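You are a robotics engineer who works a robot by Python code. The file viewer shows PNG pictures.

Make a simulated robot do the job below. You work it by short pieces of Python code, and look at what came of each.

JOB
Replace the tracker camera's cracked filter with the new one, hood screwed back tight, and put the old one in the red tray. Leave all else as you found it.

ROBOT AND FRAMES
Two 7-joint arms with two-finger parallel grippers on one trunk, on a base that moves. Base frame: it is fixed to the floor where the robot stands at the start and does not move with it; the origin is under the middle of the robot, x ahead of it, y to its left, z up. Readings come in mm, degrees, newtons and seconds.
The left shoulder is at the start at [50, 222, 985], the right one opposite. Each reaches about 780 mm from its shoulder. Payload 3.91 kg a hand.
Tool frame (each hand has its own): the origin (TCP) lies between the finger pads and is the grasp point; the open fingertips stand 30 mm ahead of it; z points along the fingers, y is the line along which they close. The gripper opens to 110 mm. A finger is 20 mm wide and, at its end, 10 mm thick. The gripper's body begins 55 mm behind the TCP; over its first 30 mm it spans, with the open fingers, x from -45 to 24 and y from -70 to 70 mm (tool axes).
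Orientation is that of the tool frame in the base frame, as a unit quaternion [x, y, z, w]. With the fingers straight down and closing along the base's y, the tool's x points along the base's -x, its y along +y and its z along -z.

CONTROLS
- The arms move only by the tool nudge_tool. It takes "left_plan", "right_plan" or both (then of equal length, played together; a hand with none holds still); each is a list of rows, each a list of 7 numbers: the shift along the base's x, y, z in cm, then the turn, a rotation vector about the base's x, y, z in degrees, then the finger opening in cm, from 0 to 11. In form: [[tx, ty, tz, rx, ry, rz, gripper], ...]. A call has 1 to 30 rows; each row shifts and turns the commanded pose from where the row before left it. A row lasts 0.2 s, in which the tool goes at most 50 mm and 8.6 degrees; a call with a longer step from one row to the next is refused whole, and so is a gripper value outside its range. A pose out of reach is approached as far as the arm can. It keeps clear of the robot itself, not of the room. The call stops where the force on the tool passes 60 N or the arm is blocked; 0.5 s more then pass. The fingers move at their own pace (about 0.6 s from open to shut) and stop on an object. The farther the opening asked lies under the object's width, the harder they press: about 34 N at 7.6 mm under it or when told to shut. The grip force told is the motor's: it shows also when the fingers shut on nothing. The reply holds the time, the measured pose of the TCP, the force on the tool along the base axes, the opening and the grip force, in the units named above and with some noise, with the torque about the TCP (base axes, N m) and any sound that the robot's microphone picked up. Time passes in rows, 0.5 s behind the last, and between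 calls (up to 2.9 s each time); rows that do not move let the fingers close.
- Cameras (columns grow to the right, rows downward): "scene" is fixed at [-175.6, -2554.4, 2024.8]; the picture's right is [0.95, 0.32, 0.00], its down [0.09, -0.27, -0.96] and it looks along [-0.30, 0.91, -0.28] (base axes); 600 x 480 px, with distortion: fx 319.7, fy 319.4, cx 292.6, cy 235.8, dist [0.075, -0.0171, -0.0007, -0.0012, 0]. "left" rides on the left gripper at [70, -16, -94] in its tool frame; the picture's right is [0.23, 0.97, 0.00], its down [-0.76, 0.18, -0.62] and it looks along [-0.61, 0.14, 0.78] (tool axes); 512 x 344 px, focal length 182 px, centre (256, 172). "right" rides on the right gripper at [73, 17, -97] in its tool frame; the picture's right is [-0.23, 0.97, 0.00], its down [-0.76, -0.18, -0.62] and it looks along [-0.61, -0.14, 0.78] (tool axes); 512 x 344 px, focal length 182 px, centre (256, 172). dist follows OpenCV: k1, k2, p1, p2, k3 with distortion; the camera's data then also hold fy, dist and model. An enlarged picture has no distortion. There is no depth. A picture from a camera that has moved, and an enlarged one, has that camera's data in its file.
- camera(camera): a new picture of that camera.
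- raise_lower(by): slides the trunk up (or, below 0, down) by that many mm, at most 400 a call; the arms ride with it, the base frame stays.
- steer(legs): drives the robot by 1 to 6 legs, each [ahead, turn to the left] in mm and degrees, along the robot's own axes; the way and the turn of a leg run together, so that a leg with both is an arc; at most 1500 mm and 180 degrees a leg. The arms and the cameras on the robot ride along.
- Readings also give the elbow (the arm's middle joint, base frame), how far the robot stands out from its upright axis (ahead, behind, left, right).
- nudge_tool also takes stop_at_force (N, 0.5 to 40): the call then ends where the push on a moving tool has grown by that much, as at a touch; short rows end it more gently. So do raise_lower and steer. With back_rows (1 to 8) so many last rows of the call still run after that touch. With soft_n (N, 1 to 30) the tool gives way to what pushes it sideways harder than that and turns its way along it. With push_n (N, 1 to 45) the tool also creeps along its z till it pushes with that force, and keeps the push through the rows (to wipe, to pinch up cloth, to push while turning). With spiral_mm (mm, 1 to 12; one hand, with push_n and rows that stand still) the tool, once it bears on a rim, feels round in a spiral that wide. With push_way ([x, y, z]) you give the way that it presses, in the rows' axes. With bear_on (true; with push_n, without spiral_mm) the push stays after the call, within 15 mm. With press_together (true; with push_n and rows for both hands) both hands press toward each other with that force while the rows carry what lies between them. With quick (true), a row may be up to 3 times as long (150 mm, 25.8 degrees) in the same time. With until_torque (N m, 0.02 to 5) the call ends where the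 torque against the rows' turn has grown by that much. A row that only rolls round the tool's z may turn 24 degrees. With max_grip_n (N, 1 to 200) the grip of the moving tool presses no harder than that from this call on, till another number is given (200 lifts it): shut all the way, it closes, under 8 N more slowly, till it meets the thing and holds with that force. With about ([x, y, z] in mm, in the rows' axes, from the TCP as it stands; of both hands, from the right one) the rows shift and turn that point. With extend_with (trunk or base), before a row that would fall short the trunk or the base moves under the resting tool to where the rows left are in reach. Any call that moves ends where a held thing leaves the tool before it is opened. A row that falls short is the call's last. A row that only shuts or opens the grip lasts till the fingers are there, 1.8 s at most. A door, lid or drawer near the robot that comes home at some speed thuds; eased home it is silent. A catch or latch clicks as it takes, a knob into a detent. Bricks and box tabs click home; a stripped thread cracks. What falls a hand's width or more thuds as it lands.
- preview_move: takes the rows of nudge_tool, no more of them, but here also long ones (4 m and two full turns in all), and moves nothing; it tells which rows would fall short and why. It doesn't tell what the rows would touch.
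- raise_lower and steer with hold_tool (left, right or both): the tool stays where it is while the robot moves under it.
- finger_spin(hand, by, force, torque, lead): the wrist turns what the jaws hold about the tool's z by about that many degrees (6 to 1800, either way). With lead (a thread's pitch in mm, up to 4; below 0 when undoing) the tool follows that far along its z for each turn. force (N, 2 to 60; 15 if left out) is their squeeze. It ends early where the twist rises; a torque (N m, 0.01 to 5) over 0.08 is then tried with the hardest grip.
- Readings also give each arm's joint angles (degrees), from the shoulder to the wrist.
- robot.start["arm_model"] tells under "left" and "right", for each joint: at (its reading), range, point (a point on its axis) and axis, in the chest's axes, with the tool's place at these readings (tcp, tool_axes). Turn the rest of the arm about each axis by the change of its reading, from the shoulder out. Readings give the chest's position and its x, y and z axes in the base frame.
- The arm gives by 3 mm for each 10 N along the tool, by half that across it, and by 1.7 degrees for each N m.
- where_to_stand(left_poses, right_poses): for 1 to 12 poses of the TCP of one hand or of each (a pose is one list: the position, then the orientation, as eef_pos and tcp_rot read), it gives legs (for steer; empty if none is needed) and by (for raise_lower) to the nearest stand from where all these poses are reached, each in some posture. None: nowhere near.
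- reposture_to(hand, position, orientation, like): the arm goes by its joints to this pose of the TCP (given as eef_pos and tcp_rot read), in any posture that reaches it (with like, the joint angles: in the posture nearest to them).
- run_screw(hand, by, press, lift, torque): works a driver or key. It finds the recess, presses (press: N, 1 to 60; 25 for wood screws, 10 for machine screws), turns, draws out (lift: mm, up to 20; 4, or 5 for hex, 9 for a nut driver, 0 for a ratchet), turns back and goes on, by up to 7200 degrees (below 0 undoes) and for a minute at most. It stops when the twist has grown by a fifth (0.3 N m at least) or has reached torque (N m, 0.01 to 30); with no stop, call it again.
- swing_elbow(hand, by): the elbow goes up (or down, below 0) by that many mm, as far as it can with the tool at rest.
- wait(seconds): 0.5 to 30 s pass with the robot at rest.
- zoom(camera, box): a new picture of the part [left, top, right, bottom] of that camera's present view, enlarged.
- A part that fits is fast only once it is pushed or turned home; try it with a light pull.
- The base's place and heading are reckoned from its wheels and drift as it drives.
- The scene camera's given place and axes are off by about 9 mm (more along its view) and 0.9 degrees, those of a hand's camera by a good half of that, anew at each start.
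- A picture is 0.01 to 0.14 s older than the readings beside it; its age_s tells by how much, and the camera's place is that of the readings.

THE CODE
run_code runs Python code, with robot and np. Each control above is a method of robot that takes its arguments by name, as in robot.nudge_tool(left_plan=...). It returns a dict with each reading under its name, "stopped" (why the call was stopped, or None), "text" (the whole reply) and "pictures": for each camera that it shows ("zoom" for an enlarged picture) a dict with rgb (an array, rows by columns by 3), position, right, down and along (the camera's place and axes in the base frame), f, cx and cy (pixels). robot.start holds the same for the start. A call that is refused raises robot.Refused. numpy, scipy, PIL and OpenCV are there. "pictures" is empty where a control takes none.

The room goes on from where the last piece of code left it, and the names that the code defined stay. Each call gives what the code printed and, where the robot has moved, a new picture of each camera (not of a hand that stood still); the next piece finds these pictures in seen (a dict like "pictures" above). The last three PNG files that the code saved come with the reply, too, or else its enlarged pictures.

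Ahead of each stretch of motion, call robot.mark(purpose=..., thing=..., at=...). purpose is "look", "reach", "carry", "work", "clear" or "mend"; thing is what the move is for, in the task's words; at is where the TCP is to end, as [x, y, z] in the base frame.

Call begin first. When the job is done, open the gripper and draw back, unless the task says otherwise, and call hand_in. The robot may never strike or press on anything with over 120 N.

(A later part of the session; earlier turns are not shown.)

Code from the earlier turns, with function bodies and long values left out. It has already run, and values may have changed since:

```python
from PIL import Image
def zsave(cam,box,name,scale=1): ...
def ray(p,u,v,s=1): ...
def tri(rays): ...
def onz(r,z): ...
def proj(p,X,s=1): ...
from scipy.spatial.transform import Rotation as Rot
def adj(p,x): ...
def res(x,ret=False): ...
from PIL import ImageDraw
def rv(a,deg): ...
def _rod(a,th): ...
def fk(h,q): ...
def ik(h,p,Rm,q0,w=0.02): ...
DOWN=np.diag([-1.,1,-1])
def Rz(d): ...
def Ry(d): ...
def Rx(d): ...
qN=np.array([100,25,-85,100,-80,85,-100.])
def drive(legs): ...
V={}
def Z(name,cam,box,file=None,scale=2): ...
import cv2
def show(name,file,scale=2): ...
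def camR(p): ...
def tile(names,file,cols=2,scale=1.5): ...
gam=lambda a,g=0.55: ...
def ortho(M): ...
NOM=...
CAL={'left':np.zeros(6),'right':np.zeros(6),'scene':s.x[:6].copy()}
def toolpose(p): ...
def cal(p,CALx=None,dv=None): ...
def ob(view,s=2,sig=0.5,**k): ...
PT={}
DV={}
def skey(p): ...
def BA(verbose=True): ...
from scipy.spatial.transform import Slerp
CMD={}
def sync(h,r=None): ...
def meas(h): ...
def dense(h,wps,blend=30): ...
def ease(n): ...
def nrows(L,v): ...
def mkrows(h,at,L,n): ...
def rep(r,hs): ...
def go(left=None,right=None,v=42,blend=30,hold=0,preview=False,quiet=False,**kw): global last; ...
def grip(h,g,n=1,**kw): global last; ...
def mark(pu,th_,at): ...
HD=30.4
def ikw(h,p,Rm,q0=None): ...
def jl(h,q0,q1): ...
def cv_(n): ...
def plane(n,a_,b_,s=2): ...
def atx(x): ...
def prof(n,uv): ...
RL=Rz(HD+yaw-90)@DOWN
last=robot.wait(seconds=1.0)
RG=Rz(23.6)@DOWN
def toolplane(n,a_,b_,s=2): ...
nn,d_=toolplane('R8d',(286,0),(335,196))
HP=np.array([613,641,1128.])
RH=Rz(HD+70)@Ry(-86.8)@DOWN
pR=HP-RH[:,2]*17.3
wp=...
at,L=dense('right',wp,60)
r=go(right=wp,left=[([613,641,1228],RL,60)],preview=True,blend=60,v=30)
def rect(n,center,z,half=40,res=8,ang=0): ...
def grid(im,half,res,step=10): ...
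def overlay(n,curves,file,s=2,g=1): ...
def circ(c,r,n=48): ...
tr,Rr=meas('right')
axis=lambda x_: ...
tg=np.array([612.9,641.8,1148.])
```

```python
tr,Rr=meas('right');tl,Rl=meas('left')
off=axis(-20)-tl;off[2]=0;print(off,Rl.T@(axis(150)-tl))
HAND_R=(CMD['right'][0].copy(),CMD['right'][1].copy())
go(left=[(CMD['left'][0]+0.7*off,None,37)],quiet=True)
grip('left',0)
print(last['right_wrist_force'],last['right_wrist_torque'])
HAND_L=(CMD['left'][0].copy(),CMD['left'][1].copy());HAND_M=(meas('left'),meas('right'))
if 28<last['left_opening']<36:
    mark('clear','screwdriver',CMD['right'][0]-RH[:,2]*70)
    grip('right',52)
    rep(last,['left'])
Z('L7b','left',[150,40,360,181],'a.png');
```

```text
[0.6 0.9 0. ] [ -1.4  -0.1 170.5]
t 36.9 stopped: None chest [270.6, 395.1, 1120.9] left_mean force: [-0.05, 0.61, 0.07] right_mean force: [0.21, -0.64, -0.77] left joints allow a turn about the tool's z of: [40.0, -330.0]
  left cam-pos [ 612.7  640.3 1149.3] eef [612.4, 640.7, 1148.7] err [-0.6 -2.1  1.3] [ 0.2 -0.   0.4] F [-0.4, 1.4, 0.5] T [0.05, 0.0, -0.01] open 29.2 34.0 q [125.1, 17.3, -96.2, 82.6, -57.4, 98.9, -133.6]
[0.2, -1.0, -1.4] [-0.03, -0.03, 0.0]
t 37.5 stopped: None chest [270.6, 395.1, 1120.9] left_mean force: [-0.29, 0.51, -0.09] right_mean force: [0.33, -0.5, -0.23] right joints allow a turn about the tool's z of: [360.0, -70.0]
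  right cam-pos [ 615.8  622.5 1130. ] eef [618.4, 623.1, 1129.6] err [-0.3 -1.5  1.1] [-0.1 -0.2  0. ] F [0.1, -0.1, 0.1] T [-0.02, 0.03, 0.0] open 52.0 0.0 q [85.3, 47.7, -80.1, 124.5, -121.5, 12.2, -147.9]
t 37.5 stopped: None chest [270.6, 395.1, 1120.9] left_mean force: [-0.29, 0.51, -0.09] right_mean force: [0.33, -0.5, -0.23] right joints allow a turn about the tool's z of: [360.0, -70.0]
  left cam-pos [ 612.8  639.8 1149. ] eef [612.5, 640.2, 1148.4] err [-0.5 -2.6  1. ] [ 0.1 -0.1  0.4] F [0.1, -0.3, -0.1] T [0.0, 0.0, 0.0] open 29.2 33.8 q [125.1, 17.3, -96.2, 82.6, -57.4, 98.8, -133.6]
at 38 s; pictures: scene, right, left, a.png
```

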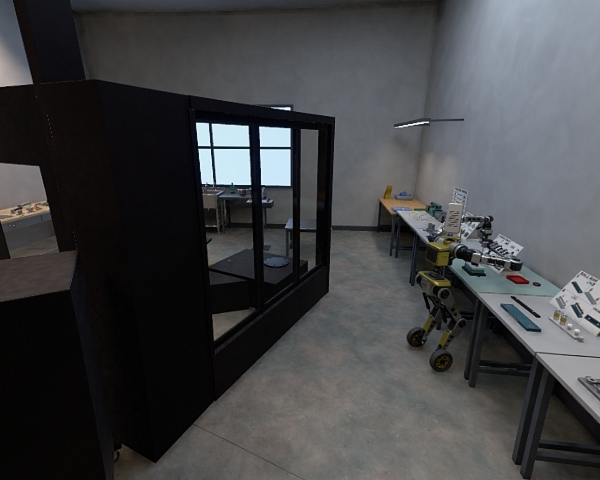

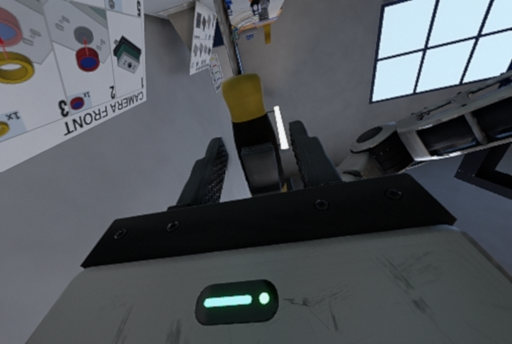

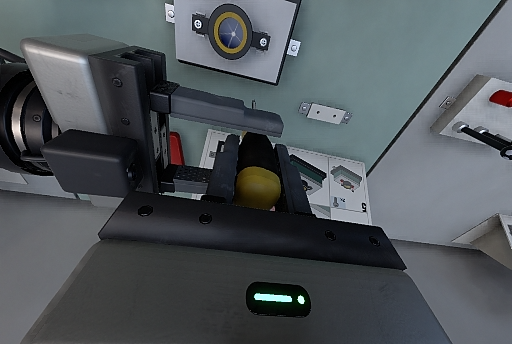

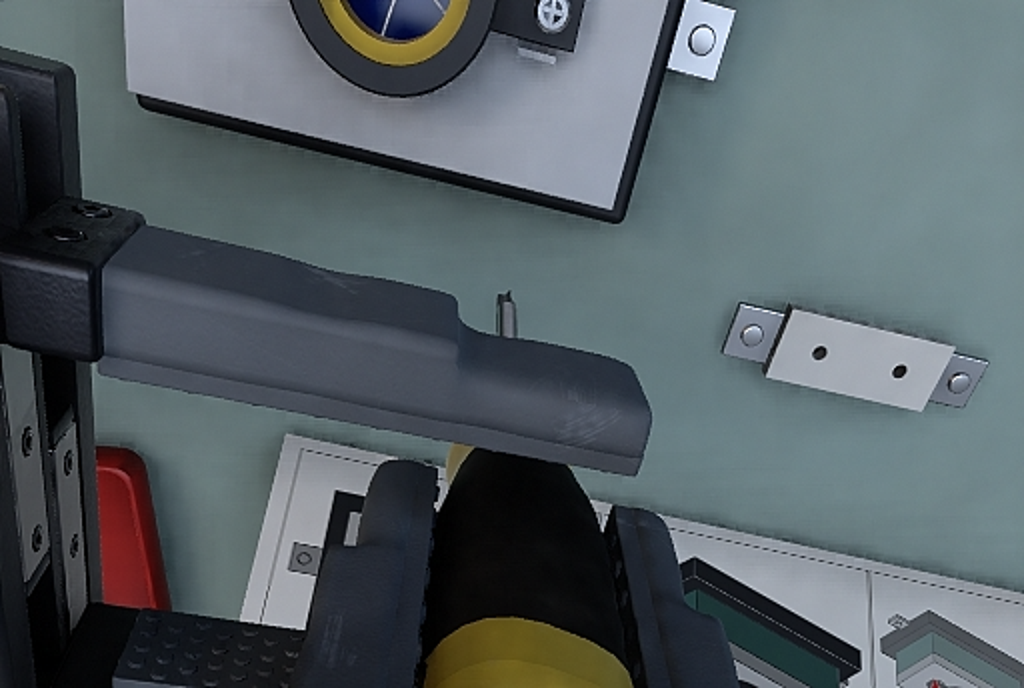

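```python
TH=11.6;U=Rz(TH)[:,0];Wd=Rz(TH)[:,1];EZ=np.array([0,0,1.])
for yaw,p_ in [(TH+90,(600,440,990)),(TH+105,(625,450,990)),(TH+120,(650,465,990))]:
    Rw=Rz(yaw)@Ry(-38)@DOWN;q,e=ikw('right',p_,Rw,qN);cam=np.array(p_)+Rw@NOM['right'][0]
    print(yaw,q,round(e,1),cam,[np.degrees(np.arctan2(*(Rw.T@(PT[k]-cam))[[i,2]])).round() for k in('sR','sL') for i in (0,1)])
RW=Rz(TH+105)@Ry(-38)@DOWN;PW=np.array([628,450,1000.])
RS=Rz(26)@DOWN;TIP=np.array([-0.8,-0.5,170.])
pS=lambda k,h_: PT[k]+EZ*h_-RS@TIP
rw=[(CMD['right'][0]-RH[:,2]*75,None,60),(PW,RW,110)]
go(right=rw,preview=True,blend=25)
go(right=rw,left=[(pS('sL',35),RS),(pS('sL',7),RS)],preview=True,blend=25);
```

```text
101.6 [  81.3   68.7  -73.9  144.   -90.    61.6 -172. ] 16.6 [ 607.   321.3 1021.7] [np.float64(-30.0), np.float64(-1.0), np.float64(-36.0), np.float64(-1.0)]
116.6 [ 142.8   51.2 -147.   143.8  -95.1   22.8 -172. ] 58.5 [ 662.5  337.2 1021.7] [np.float64(-30.0), np.float64(-1.0), np.float64(-36.0), np.float64(-6.0)]
131.6 [ 138.9   43.6 -147.   139.7 -104.9   16.6 -172. ] 98.0 [ 715.4  365.7 1021.7] [np.float64(-30.0), np.float64(-0.0), np.float64(-36.0), np.float64(-10.0)]
11 rows; right hand would fall short: row 6, 7, 8, 9, 10, 11 (row 6: joint 3, 5 at its end (1 is at the shoulder); short by 12.0 mm and 4.0 degrees; another posture of the arm reaches the last pose; with extend_with the robot looks for a place from which the rows are in reach)
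11 rows; right hand would fall short: row 6, 7, 8, 9, 10, 11 (row 6: joint 3, 5 at its end (1 is at the shoulder); short by 12.0 mm and 4.0 degrees; another posture of the arm reaches the last pose; with extend_with the robot looks for a place from which the rows are in reach)
at 38 s; pictures: scene
```

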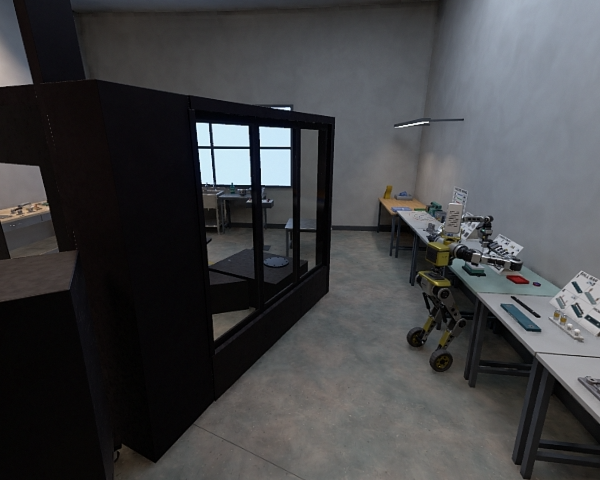

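```python
def campose(h,p_,R_):
    c,Rc=NOM[h];x=CAL[h];M=R_@Rot.from_rotvec(np.radians(x[:3])).as_matrix()@Rc
    return dict(position=np.array(p_)+R_@(c+x[3:]),right=M[:,0],down=M[:,1],along=M[:,2],f=182.1,cx=256,cy=172)
HC=(PT['sR']+PT['sL'])/2
out=[]
for yaw in (60,75,90):
  for pit in (0,15,30):
    for roll in (0,15,25,35):
      for p_ in [(680,500,1000),(700,540,1000),(660,480,1000),(690,560,990),(650,450,1000)]:
        Rw=Rz(yaw)@Rx(roll)@Ry(-pit)@DOWN;c=campose('right',p_,Rw)
        uv=np.array([proj(c,PT[k]+[0,0,5]) for k in('sR','sL')])
        if not(np.all(uv[:,0]<485) and np.all(uv[:,1]>20) and np.all(uv[:,1]<150)):continue
        d=c['position']-PT['sL'];az=np.degrees(np.arctan2(d@U,-d@Wd));el=np.degrees(np.arcsin(d[2]/np.linalg.norm(d)))
        q,e=ikw('right',p_,Rw,qN)
        if e<0.5 and abs(q[6])<165: out.append((az,yaw,pit,roll,p_,el,uv.round().tolist(),q.round()))
for o in sorted(out,key=lambda o:-o[0])[:14]:print(round(o[0]),o[1:5],round(o[5]),o[6],o[7])
```

```text
33 (75, 0, 15, (690, 560, 990)) 40 [[363.0, 21.0], [388.0, 109.0]] [  93.   28.  -84.   88.  -73.   93. -163.]
32 (75, 0, 15, (700, 540, 1000)) 38 [[367.0, 42.0], [389.0, 117.0]] [  94.   31.  -84.   90.  -72.   94. -164.]
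27 (75, 0, 0, (700, 540, 1000)) 41 [[418.0, 37.0], [438.0, 128.0]] [ 103.   29.  -94.   96.  -78.   91. -158.]
24 (75, 0, 25, (680, 500, 1000)) 34 [[330.0, 95.0], [352.0, 145.0]] [  87.   40.  -76.   97.  -66.   96. -164.]
22 (60, 0, 35, (680, 500, 1000)) 32 [[306.0, 67.0], [340.0, 109.0]] [  79.   45.  -69.   99.  -63.   89. -154.]
21 (75, 15, 35, (680, 500, 1000)) 28 [[308.0, 67.0], [327.0, 112.0]] [  69.   46.  -56.  103.  -69.   89. -163.]
20 (60, 0, 25, (680, 500, 1000)) 35 [[329.0, 64.0], [366.0, 110.0]] [  88.   44.  -78.  102.  -67.   88. -150.]
19 (75, 15, 25, (680, 500, 1000)) 30 [[332.0, 67.0], [349.0, 117.0]] [  78.   47.  -66.  107.  -74.   86. -161.]
18 (60, 0, 15, (680, 500, 1000)) 37 [[354.0, 62.0], [395.0, 114.0]] [  97.   42.  -87.  104.  -71.   88. -146.]
16 (75, 15, 15, (680, 500, 1000)) 31 [[356.0, 70.0], [371.0, 124.0]] [  88.   48.  -76.  112.  -78.   83. -158.]
16 (60, 15, 35, (680, 500, 1000)) 29 [[307.0, 33.0], [340.0, 76.0]] [  74.   53.  -64.  110.  -71.   76. -150.]
16 (60, 0, 35, (660, 480, 1000)) 32 [[303.0, 96.0], [335.0, 129.0]] [  79.   49.  -69.  106.  -63.   88. -151.]
16 (75, 30, 35, (680, 500, 1000)) 24 [[310.0, 33.0], [326.0, 79.0]] [  59.   52.  -48.  113.  -75.   75. -162.]
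15 (75, 15, 35, (660, 480, 1000)) 27 [[300.0, 95.0], [320.0, 130.0]] [  67.   50.  -55.  110.  -68.   87. -161.]
at 38 s; pictures: none, as the robot has not moved
```

```python
RW=Rz(72)@Rx(10)@DOWN;PW=np.array([730,540,1005.])
print(ikw('right',PW,RW,qN),[proj(campose('right',PW,RW),PT[k]) for k in('sR','sL')])
pr0=CMD['right'][0]
rw=[(pr0-RH[:,2]*62,None,60),(np.array([690,535,1075.]),Slerp([0,1],Rot.from_matrix([RH,RW]))(0.4).as_matrix(),80),(PW,RW,90)]
r=go(right=rw,preview=True,blend=22)
if 'every row' in r['text']:
    mark('clear','screwdriver',PW)
    go(right=rw,blend=22)
    mark('carry','screwdriver',pS('sL',9))
    sync('left')
    go(left=[(pS('sL',38),RS),(pS('sL',9),RS)],v=25,blend=15)
    def zat(name,cam,X,w=85,file=None,scale=2):
        p=dict(robot.camera(camera=cam)['pictures'][cam]);p['cam']=cam
        u,v=proj(cal(p),X);h_=w*344/512
        u=np.clip(u,w/2,512-w/2);v=np.clip(v,h_/2,344-h_/2)
        return Z(name,cam,[u-w/2,v-h_/2,u+w/2,v+h_/2],file,scale)
    zat('L8','left',PT['sL'],85,'a.png');zat('R10','right',HC,190,'b.png');zat('R10s','right',PT['sL']+[0,0,10],85,'c.png');
```

```text
(array([  97.5,   30.6,  -87.6,   85.8,  -74.2,   94.2, -165.1]), np.float64(0.006428807849816217)) [array([408.7,   7.5]), array([427.8,  92.9])]
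16 rows; right hand would fall short: row 7, 8, 9, 10, 11, 12, 13, 14, 15 (row 7: joint 3, 5 at its end (1 is at the shoulder); short by 16.0 mm and 6.0 degrees; another posture of the arm reaches the last pose; with extend_with the robot looks for a place from which the rows are in reach)
at 38 s; pictures: scene
```

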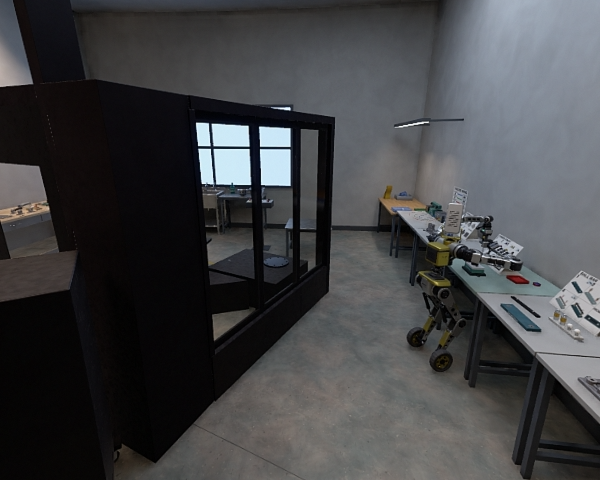

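```python
def zat(name,cam,X,w=85,file=None,scale=2):
    p=dict(robot.camera(camera=cam)['pictures'][cam]);p['cam']=cam
    u,v=proj(cal(p),X);h_=w*344/512
    u=np.clip(u,w/2,512-w/2);v=np.clip(v,h_/2,344-h_/2)
    return Z(name,cam,[u-w/2,v-h_/2,u+w/2,v+h_/2],file,scale)
RW=Rz(70)@Rx(10)@DOWN;PW=np.array([730,518,1005.])
print(ikw('right',PW,RW,qN),[proj(campose('right',PW,RW),PT[k]) for k in('sR','sL')])
rw=[(pr0-RH[:,2]*58+[8,0,-8],Rz(86)@Ry(-74)@DOWN,80),(np.array([690,535,1075.]),Rz(70)@Ry(-42)@DOWN,85),(PW,RW,90)]
r=go(right=rw,preview=True,blend=22)
```

```text
(array([  98. ,   35. ,  -88. ,   90.4,  -73.8,   93.7, -163. ]), np.float64(0.005718307633209677)) [array([409.8,  28.9]), array([430.6, 103.3])]
16 rows; every row is in reach
at 38 s; pictures: scene
```

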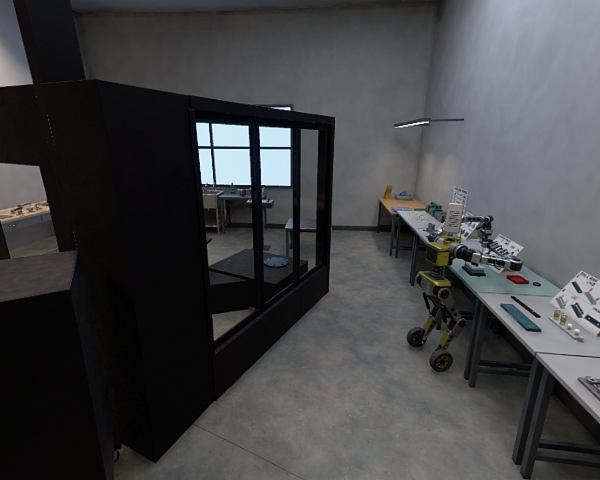

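```python
RETREAT=rw
mark('clear','screwdriver',PW)
go(right=rw,blend=22)
mark('carry','screwdriver',pS('sL',8))
go(left=[(pS('sL',38),RS),(pS('sL',8),RS)],v=25,blend=15)
zat('L8','left',PT['sL'],85,'a.png');zat('R10','right',HC,190,'b.png');zat('R10s','right',PT['sL']+[0,0,10],85,'c.png');
```

```text
t 41.2 stopped: None chest [270.6, 395.1, 1121.4] right joints allow a turn about the tool's z of: [360.0, -10.0]
  right cam-pos [ 730.6  518.5 1004.4] eef [731.2, 517.2, 1004.8] err [ 0.6  0.5 -0.6] [0.1 0.  0.3] F [1.0, 0.0, -0.6] T [-0.02, 0.01, 0.01] open 89.6 0.0 q [97.8, 34.8, -87.7, 89.9, -73.9, 94.0, -163.5]
t 43.1 stopped: None chest [270.6, 395.1, 1121.1] left joints allow a turn about the tool's z of: [70.0, -320.0]
  left cam-pos [ 545.6  624.8 1111.1] eef [544.8, 623.9, 1110.9] err [-0.8 -1.4  0.8] [ 0.1  0.3 -0. ] F [0.4, -0.7, -1.1] T [0.0, -0.01, 0.03] open 29.2 34.1 q [128.0, 26.2, -98.2, 104.7, -54.9, 90.9, -108.2]
at 43 s; pictures: scene, right, left, a.png, b.png, c.png
```

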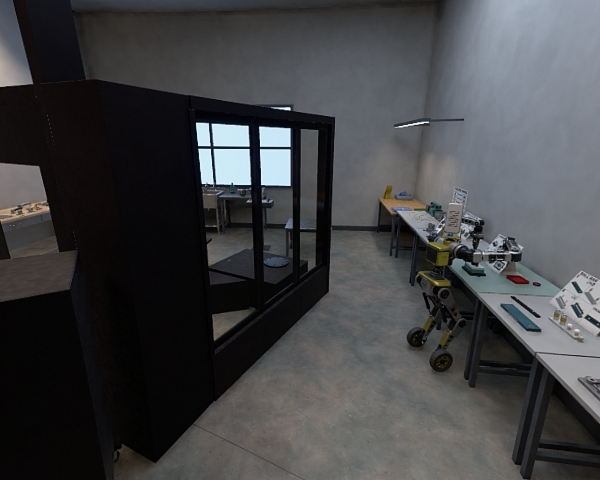

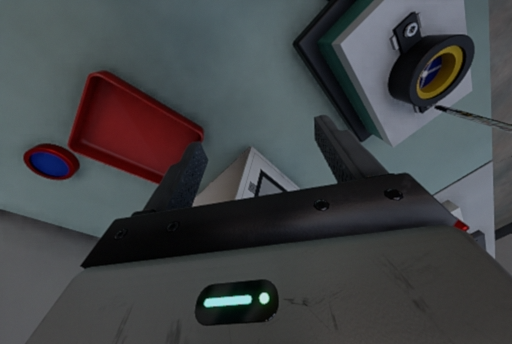

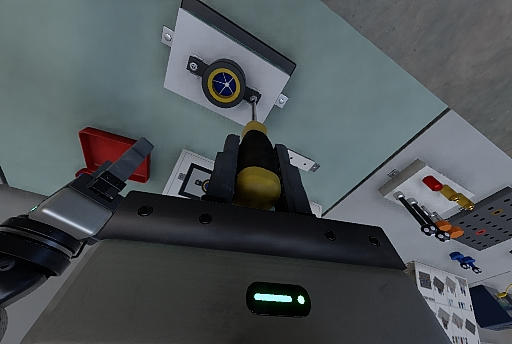

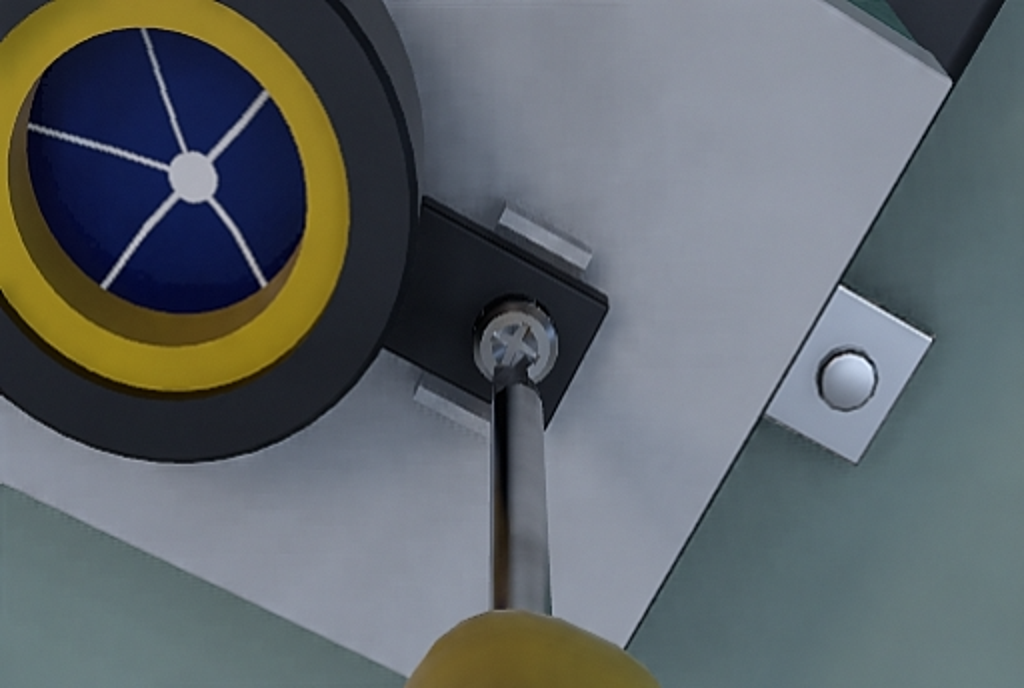

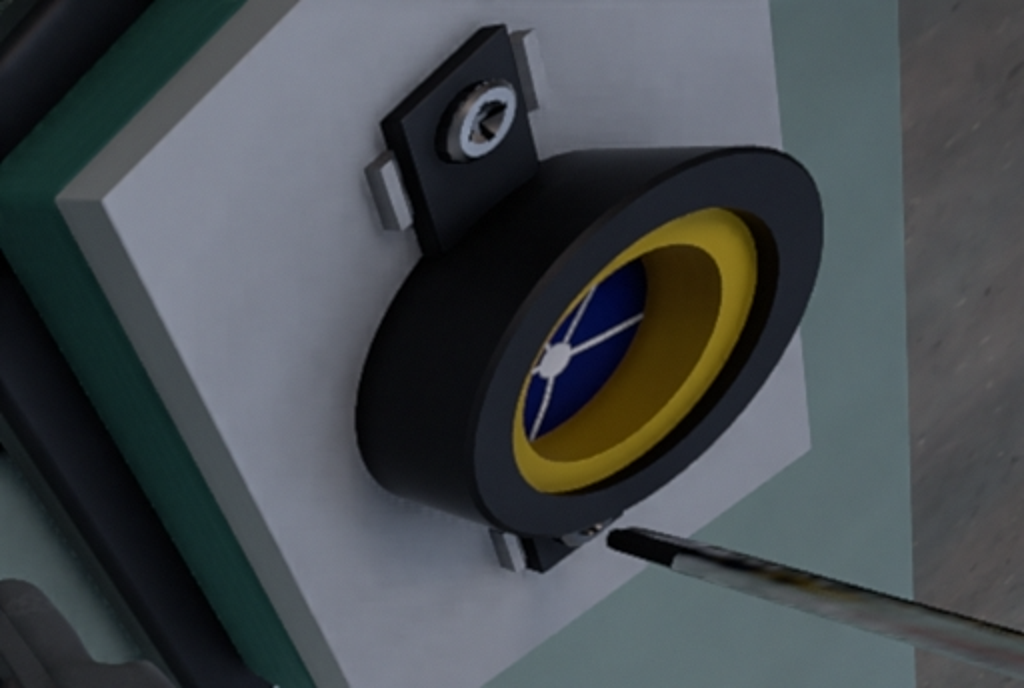

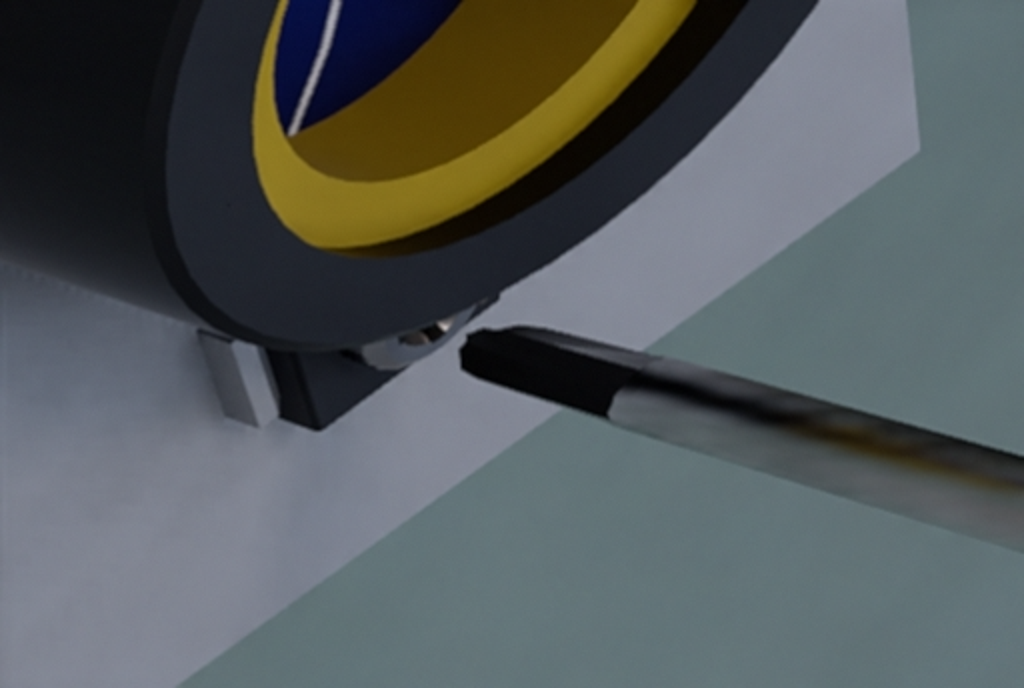

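```python
ob('L8',B=(951,83),bL=(847,382),sL=(515,347),crack=(193,177))
ob('R10',D=(104,200),sR=(489,120),crack=(555,360));ob('R10s',B=(921,150))
BA()
def line2(p1,p2):
    d=np.cross(p1[0],p2[0]);d/=np.linalg.norm(d)
    if d[2]<0:d=-d
    x=np.linalg.lstsq(np.array([p1[0],p2[0],EZ]),[p1[1],p2[1],940],rcond=None)[0];return x,d
x_,d_=line2(plane('L8',(517.5,420),(521.5,600)),plane('R10s',(633,386),(1020,503)))
tip=tri([(x_,d_),ray(cv_('R10s'),468,350,2)]);print('tip',tip,'axis deg',np.degrees(d_[:2]),'off',tip[0]-PT['sL'])
tl,Rl=meas('left');print('tip in tool',Rl.T@(tip[0]-tl), {k:np.round(v,2).tolist() for k,v in DV.items()})
Z('R10f','right',[0,115,128,201],'a.png');Z('R10y','right',[30,60,230,194],'b.png');
```

```text
cost 67.2 n 164 finger [ 9.8 55.7 29.9]
left [-0.73, -0.13, -0.42, 11.14, -4.36, -11.87] [0.06, 0.09, 0.06, 0.46, 0.25, 0.59]
right [-0.26, 0.24, -0.41, -3.58, -2.61, -4.01] [0.06, 0.1, 0.06, 0.4, 0.23, 0.55]
scene [0.0, -0.0, -0.0, -0.0, 0.0, 0.0] [0.7, 0.7, 0.7, 12.0, 12.0, 12.0]
A [523.4 493.  924.7] [0.4 0.4 0.6]
B [491.5 649.  924.6] [0.4 0.3 0.6]
C [588.5 669.1 924.7] [0.4 0.4 0.6]
D [620.5 512.8 924.7] [0.3 0.3 0.5]
bL [534.6 685.5 857.4] [0.5 0.4 0.7]
bR [577.4 476.5 857.4] [0.4 0.4 0.8]
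c0 [753.3 595.  862.2] [0.5 0.4 0.7]
c1 [759.  616.  877.9] [0.5 0.4 0.7]
crack [555.7 583.6 934.5] [0.3 0.3 0.6]
dhole [751.9 394.9 882.3] [1.3 0.5 1.6]
dneck [666.2 380.6 862.1] [0.7 0.5 1.6]
dtip [566.1 360.8 855.6] [2.2 2.4 4.5]
e_hole [771.4 479.4 881.4] [0.8 0.5 1. ]
e_neck [693.  440.4 861.9] [0.6 0.5 1. ]
h1 [613.9 796.5 859.2] [0.5 0.5 0.8]
h2 [605.8 835.6 859.2] [0.6 0.5 0.8]
hb [619.9 765.  857.4] [0.6 0.4 0.8]
k1 [602.3 774.  859.2] [0.5 0.4 0.8]
k2 [633.1 780.4 859.2] [0.6 0.5 0.8]
k3 [617.2 858.1 859.2] [0.6 0.6 0.8]
sL [546.9 626.  933.2] [0.4 0.3 0.6]
sR [565.4 535.8 933.4] [0.3 0.3 0.6]
tip (array([547.7, 626.8, 938.4]), [0.5174195936242376, 0.517419593624042]) axis deg [-0.1 -0.1] off [0.9 0.8 5.1]
tip in tool [ -3.6   0.2 172.7] {('left', np.float64(250.5), np.float64(683.6), np.float64(1373.5)): [-0.03, -0.17, -0.04, 0.42, -0.24, 0.09], ('right', np.float64(408.2), np.float64(554.6), np.float64(1341.1)): [0.03, 0.03, 0.02, 0.21, 0.56, -0.25], ('right', np.float64(612.9), np.float64(382.5), np.float64(1061.8)): [0.04, -0.03, -0.01, 0.02, 0.06, 0.23], ('left', np.float64(444.7), np.float64(710.5), np.float64(1254.6)): [0.02, -0.02, 0.03, 0.25, 0.15, -0.13], ('left', np.float64(486.4), np.float64(668.4), np.float64(1281.4)): [0.01, 0.04, -0.01, -0.3, 0.11, -0.01], ('left', np.float64(486.5), np.float64(668.2), np.float64(1281.5)): [0.04, 0.04, 0.01, -0.38, 0.23, 0.3], ('right', np.float64(589.1), np.float64(366.7), np.float64(1094.2)): [-0.01, -0.0, -0.02, 0.12, -0.06, -0.05], ('right', np.float64(589.3), np.float64(366.9), np.float64(1094.0)): [-0.02, 0.01, -0.01, -0.03, -0.08, -0.08], ('left', np.float64(545.8), np.float64(611.5), np.float64(1322.2)): [-0.03, 0.03, 0.03, -0.31, -0.55, -0.01], ('left', np.float64(490.2), np.float64(579.1), np.float64(1205.1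)): [0.03, 0.02, 0.01, -0.16, 0.15, 0.21], ('right', np.float64(705.7), np.float64(449.5), np.float64(1103.3)): [-0.04, -0.03, 0.01, 0.15, -0.38, -0.29]}
at 43 s; pictures: a.png, b.png
```

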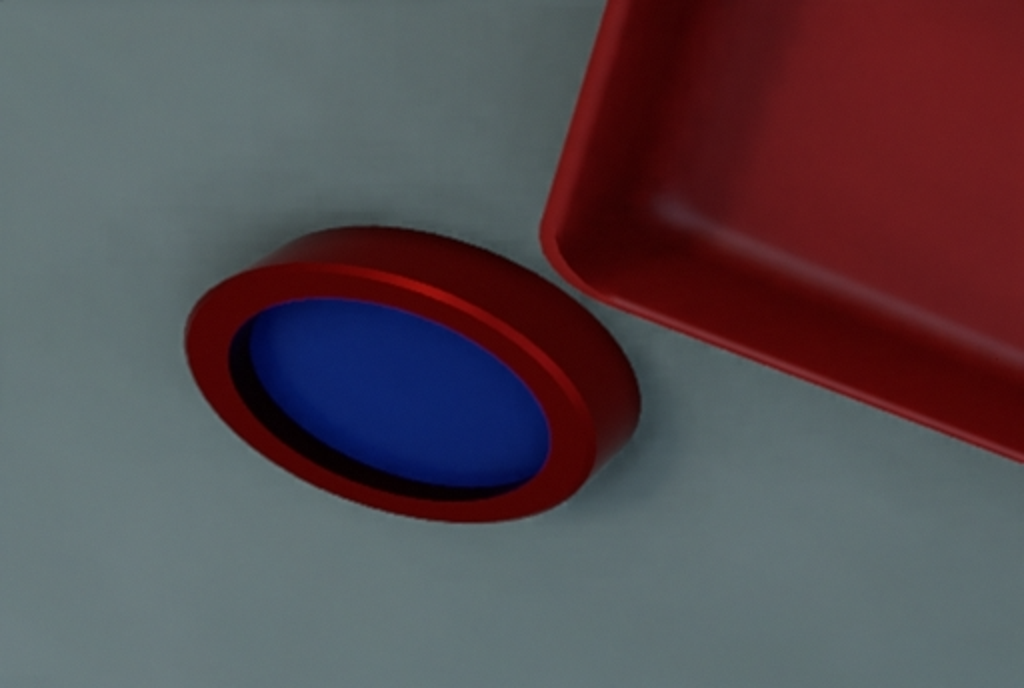

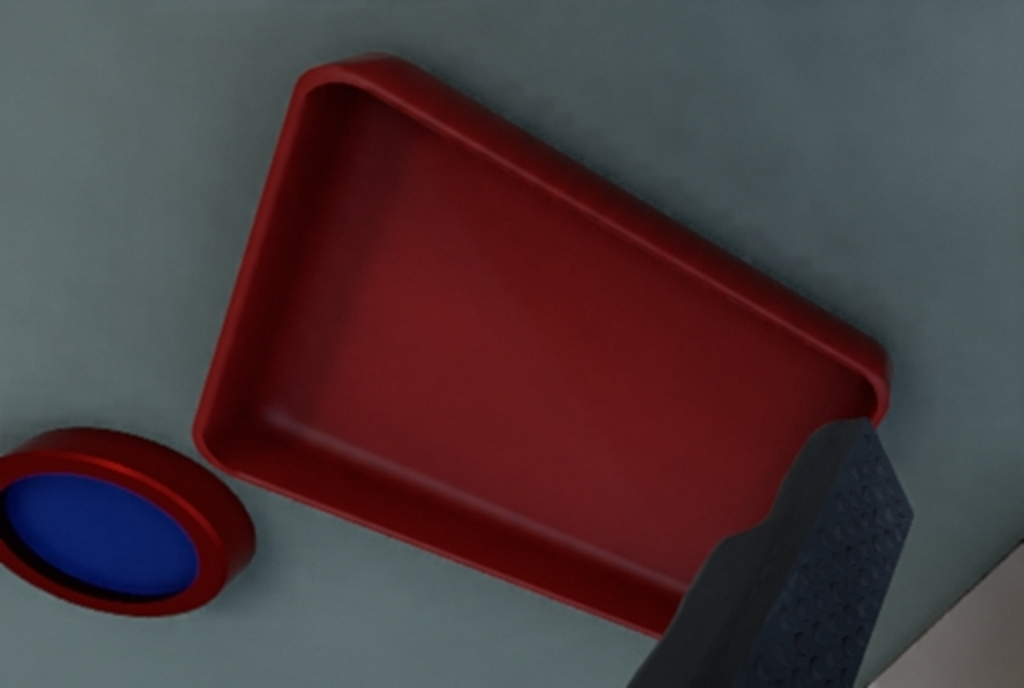

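```python
TIP=np.array([-3.0,0.2,172.7])
mark('work','hood screw',CMD['left'][0])
last=robot.run_screw(hand='left',by=-1440,press=10,lift=4)
print(last['text']);rep(last,['left'])
zat('L9','left',PT['sL'],85,'a.png');zat('R11s','right',PT['sL']+[0,0,10],85,'c.png');
```

```text
time: 103.5
left_eef_pos: [545.1, 624.5, 1112.8]
left_tcp_rot: [0.525, 0.851, 0.008, -0.009]
left_wrist_force: [0.0, -0.4, -1.3]
left_wrist_torque: [-0.02, 0.03, 0.0]
left_opening: 29.1
left_gripper_force: 33.9
left_joint angles: [145.3, 20.3, -118.4, 104.2, -41.5, 79.0, 151.4]
left_elbow: [304.9, 770.9, 1350.3]
right_eef_pos: [730.7, 517.4, 1005.2]
right_tcp_rot: [-0.574, 0.814, 0.071, -0.049]
right_wrist_force: [0.1, 0.0, 0.2]
right_wrist_torque: [0.02, -0.01, -0.02]
right_opening: 89.6
right_gripper_force: 0.0
right_joint angles: [98.0, 34.8, -87.6, 89.9, -73.8, 94.1, -163.4]
right_elbow: [720.8, 221.8, 1155.0]
trunk travel left (down, up): [-361.0, 121.0]
robot x, y, heading: [267.8, 390.0, 30.4]
stands out: [532.0, 293.0, 374.0, 438.0]
chest position: [270.8, 393.0, 1119.1]
chest axes: [[0.8631, 0.5051, 0.0], [-0.5051, 0.8631, 0.0], [0.0, 0.0, 1.0]]
turned: -1099.0
t 103.5 stopped: None chest [270.8, 393.0, 1119.1] turned: -1099.0
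  left cam-pos [ 546.   625.4 1113.4] eef [545.1, 624.5, 1112.8] err [-0.3 -0.7  3.1] [  0.7   1.3 -89.3] F [0.0, -0.4, -1.3] T [-0.02, 0.03, 0.0] open 29.1 33.9 q [145.3, 20.3, -118.4, 104.2, -41.5, 79.0, 151.4]
at 104 s; pictures: scene, left, a.png, c.png
```

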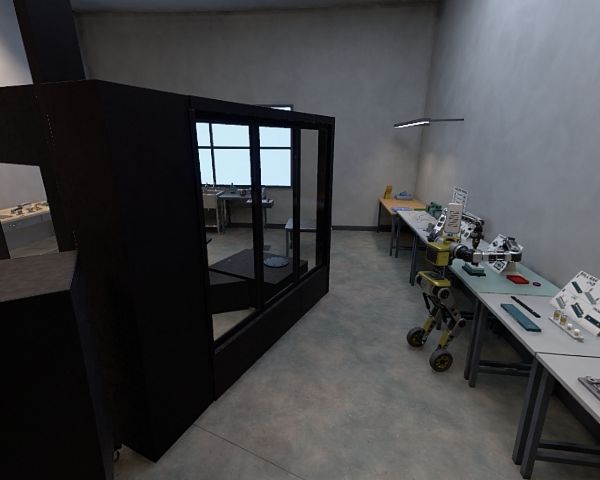

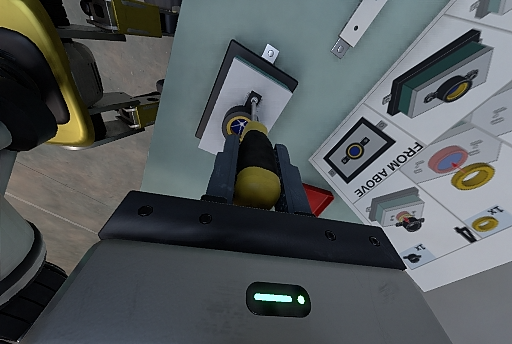

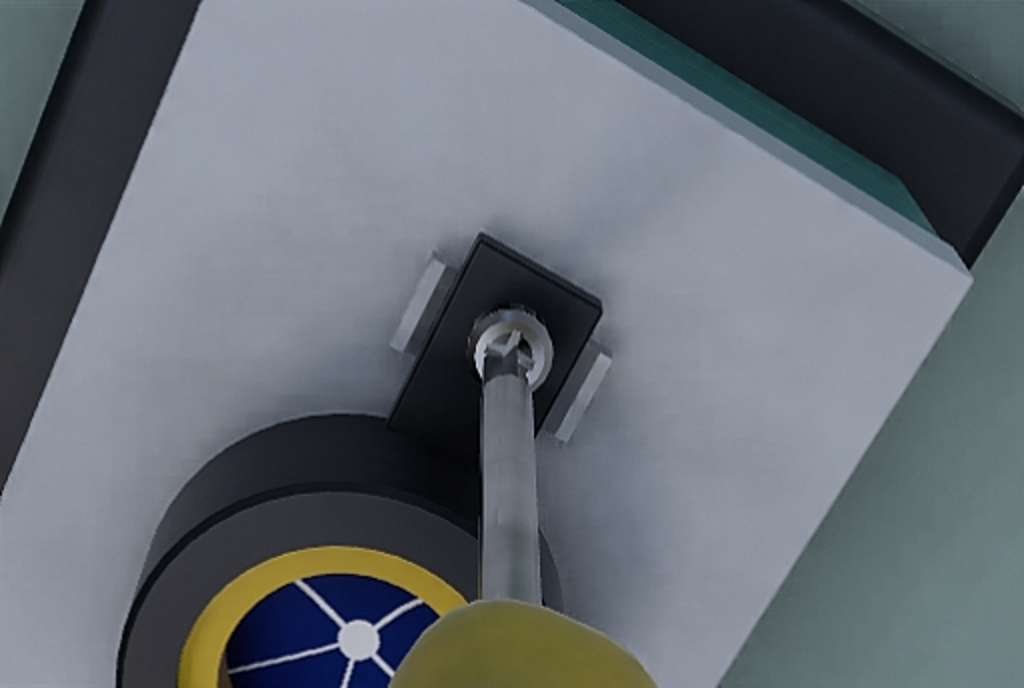

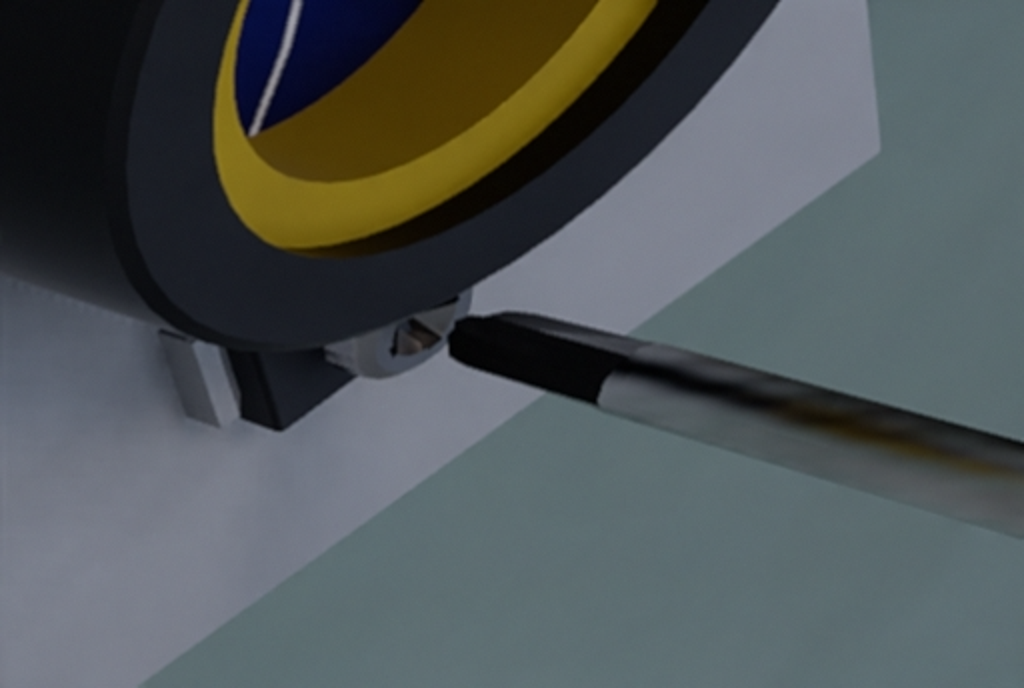

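```python
ob('L9',C=(973,280),crack=(358,638))
BA(False)
x_,d_=line2(plane('L9',(507,420),(511.5,590)),plane('R11s',(622,373),(1020,490)))
tip=tri([(x_,d_),ray(cv_('R11s'),456,337,2)]);print('tip',tip,'axis deg',np.degrees(d_[:2]),'off',tip[0]-PT['sL'])
tl,Rl=meas('left');print('tip in tool',Rl.T@(tip[0]-tl),'lean',np.degrees(-Rl[:2,2]))
print('head',tri([(PT['sL'],EZ),ray(cv_('R11s'),418,328,2),ray(cv_('L9'),511,354,2)]),PT['sL'])
```

```text
tip (array([533.5, 641.2, 924.6]), [0.5168838156540525, 0.5168838156540188]) axis deg [ 0.3 -0.7] off [-13.4  15.3  -8.8]
tip in tool [ 15.4  -4.9 189.2] lean [ 0.4 -1.3]
head (array([547.4, 626.1, 935.5]), [0.5682241063711687, 0.822242497002117, 0.2857568875230883]) [546.9 625.8 933.4]
at 104 s; pictures: none, as the robot has not moved
```

```python
tip=tri([ray(cv_('L9'),506,353,2),ray(cv_('R11s'),456,337,2)]);print(tip,tip[0]-PT['sL'],Rl.T@(tip[0]-tl))
sync('left')
if np.linalg.norm((tip[0]-PT['sL'])[:2])<1.8:
    mark('work','hood screw',CMD['left'][0])
    last=robot.run_screw(hand='left',by=-1440,press=10,lift=4)
    rep(last,['left'])
    zat('L10','left',PT['sL'],85,'a.png');zat('R12s','right',PT['sL']+[0,0,10],85,'c.png');
```

```text
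(array([546.7, 626.7, 938.3]), [0.7537903691539125, 0.7537903691537964]) [-0.2  0.8  5. ] [ -3.2   0.5 175. ]
t 152.5 stopped: None chest [270.8, 393.5, 1119.5] turned: -1091.0
  left cam-pos [ 545.7  625.  1113. ] eef [546.6, 625.1, 1112.2] err [-0.3 -0.4 -0.3] [  0.2   0.5 -15.8] F [0.7, -1.1, -1.4] T [-0.02, 0.02, 0.02] open 29.1 34.0 q [146.3, 19.4, -119.7, 104.0, -40.5, 78.4, 134.7]
at 153 s; pictures: scene, left, a.png, c.png
```

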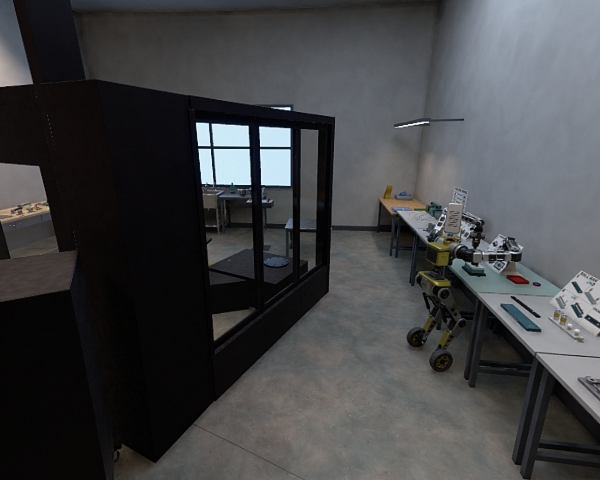

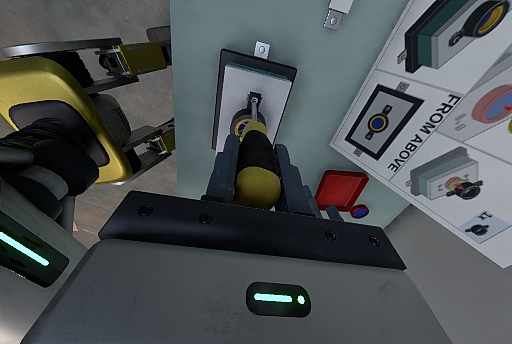

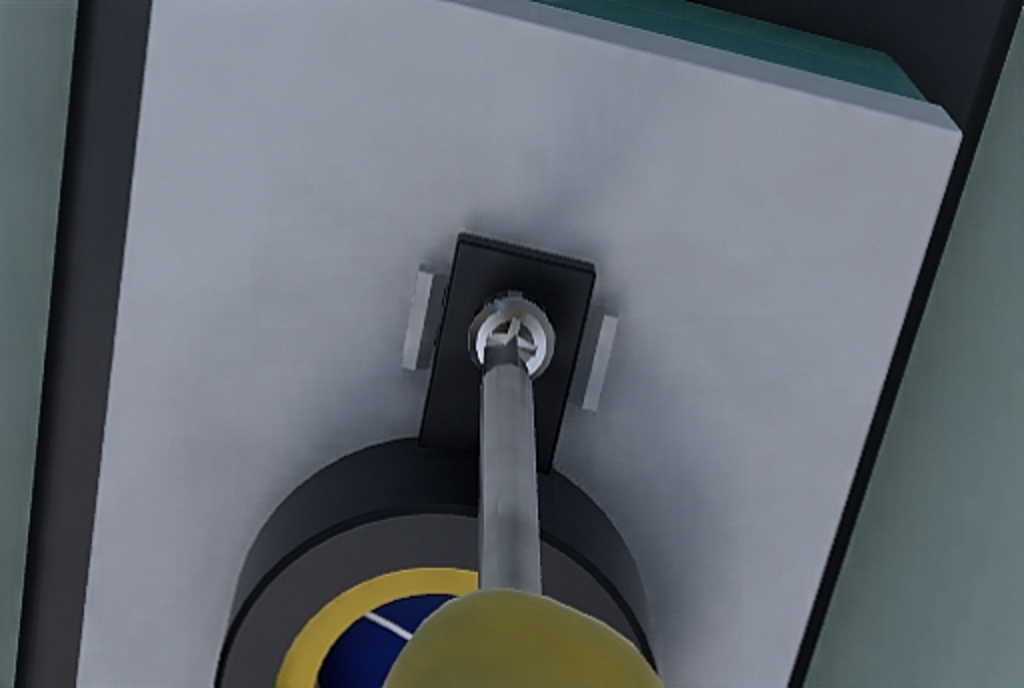

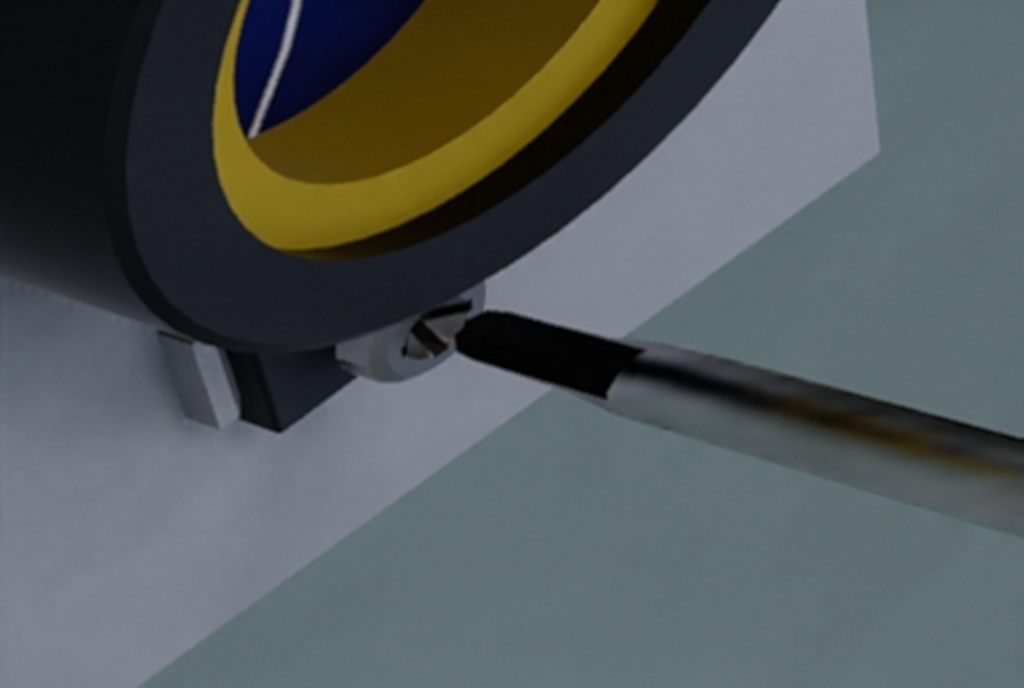

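```python
print(last['text'][-200:])
print('head',tri([(PT['sL'],EZ),ray(cal('R12s'),431,329,2)]),tri([(PT['sL'],EZ),ray(cal('R11s'),418,328,2)]))
sync('left');TIP=np.array([-3.0,0.3,173.5])
RS=Rz(-100)@DOWN
mark('carry','screwdriver',pS('sR',6))
go(left=[(pS('sL',36),Rz(-84)@DOWN),(pS('sR',36),RS),(pS('sR',6),RS)],v=25,blend=12)
zat('L11','left',PT['sR'],85,'a.png');zat('R13s','right',PT['sR']+[0,0,10],100,'c.png');
```

```text
7.8, 389.9, 30.4]
stands out: [531.0, 293.0, 369.0, 439.0]
chest position: [270.8, 393.5, 1119.5]
chest axes: [[0.8631, 0.5051, 0.0], [-0.5051, 0.8631, 0.0002], [0.0001, -0.0002, 1.0]]
turned: -1091.0
head (array([547.3, 626.2, 936.3]), [0.562084336727964, 0.5620843367280545]) (array([547.4, 626.3, 935.3]), [0.6883624178953361, 0.688362417895259])
t 154.7 stopped: None chest [270.8, 393.7, 1119.5] left joints allow a turn about the tool's z of: [320.0, -70.0]
  left cam-pos [ 566.4  537.5 1112.4] eef [567.1, 538.9, 1113.4] err [ 0.7 -1.2 -0.7] [-0.2 -0.   0.1] F [0.5, 1.0, -0.3] T [0.03, 0.0, -0.02] open 29.1 34.5 q [141.6, 8.5, -109.8, 98.0, -39.5, 77.7, 124.1]
at 155 s; pictures: scene, left, a.png, c.png
```

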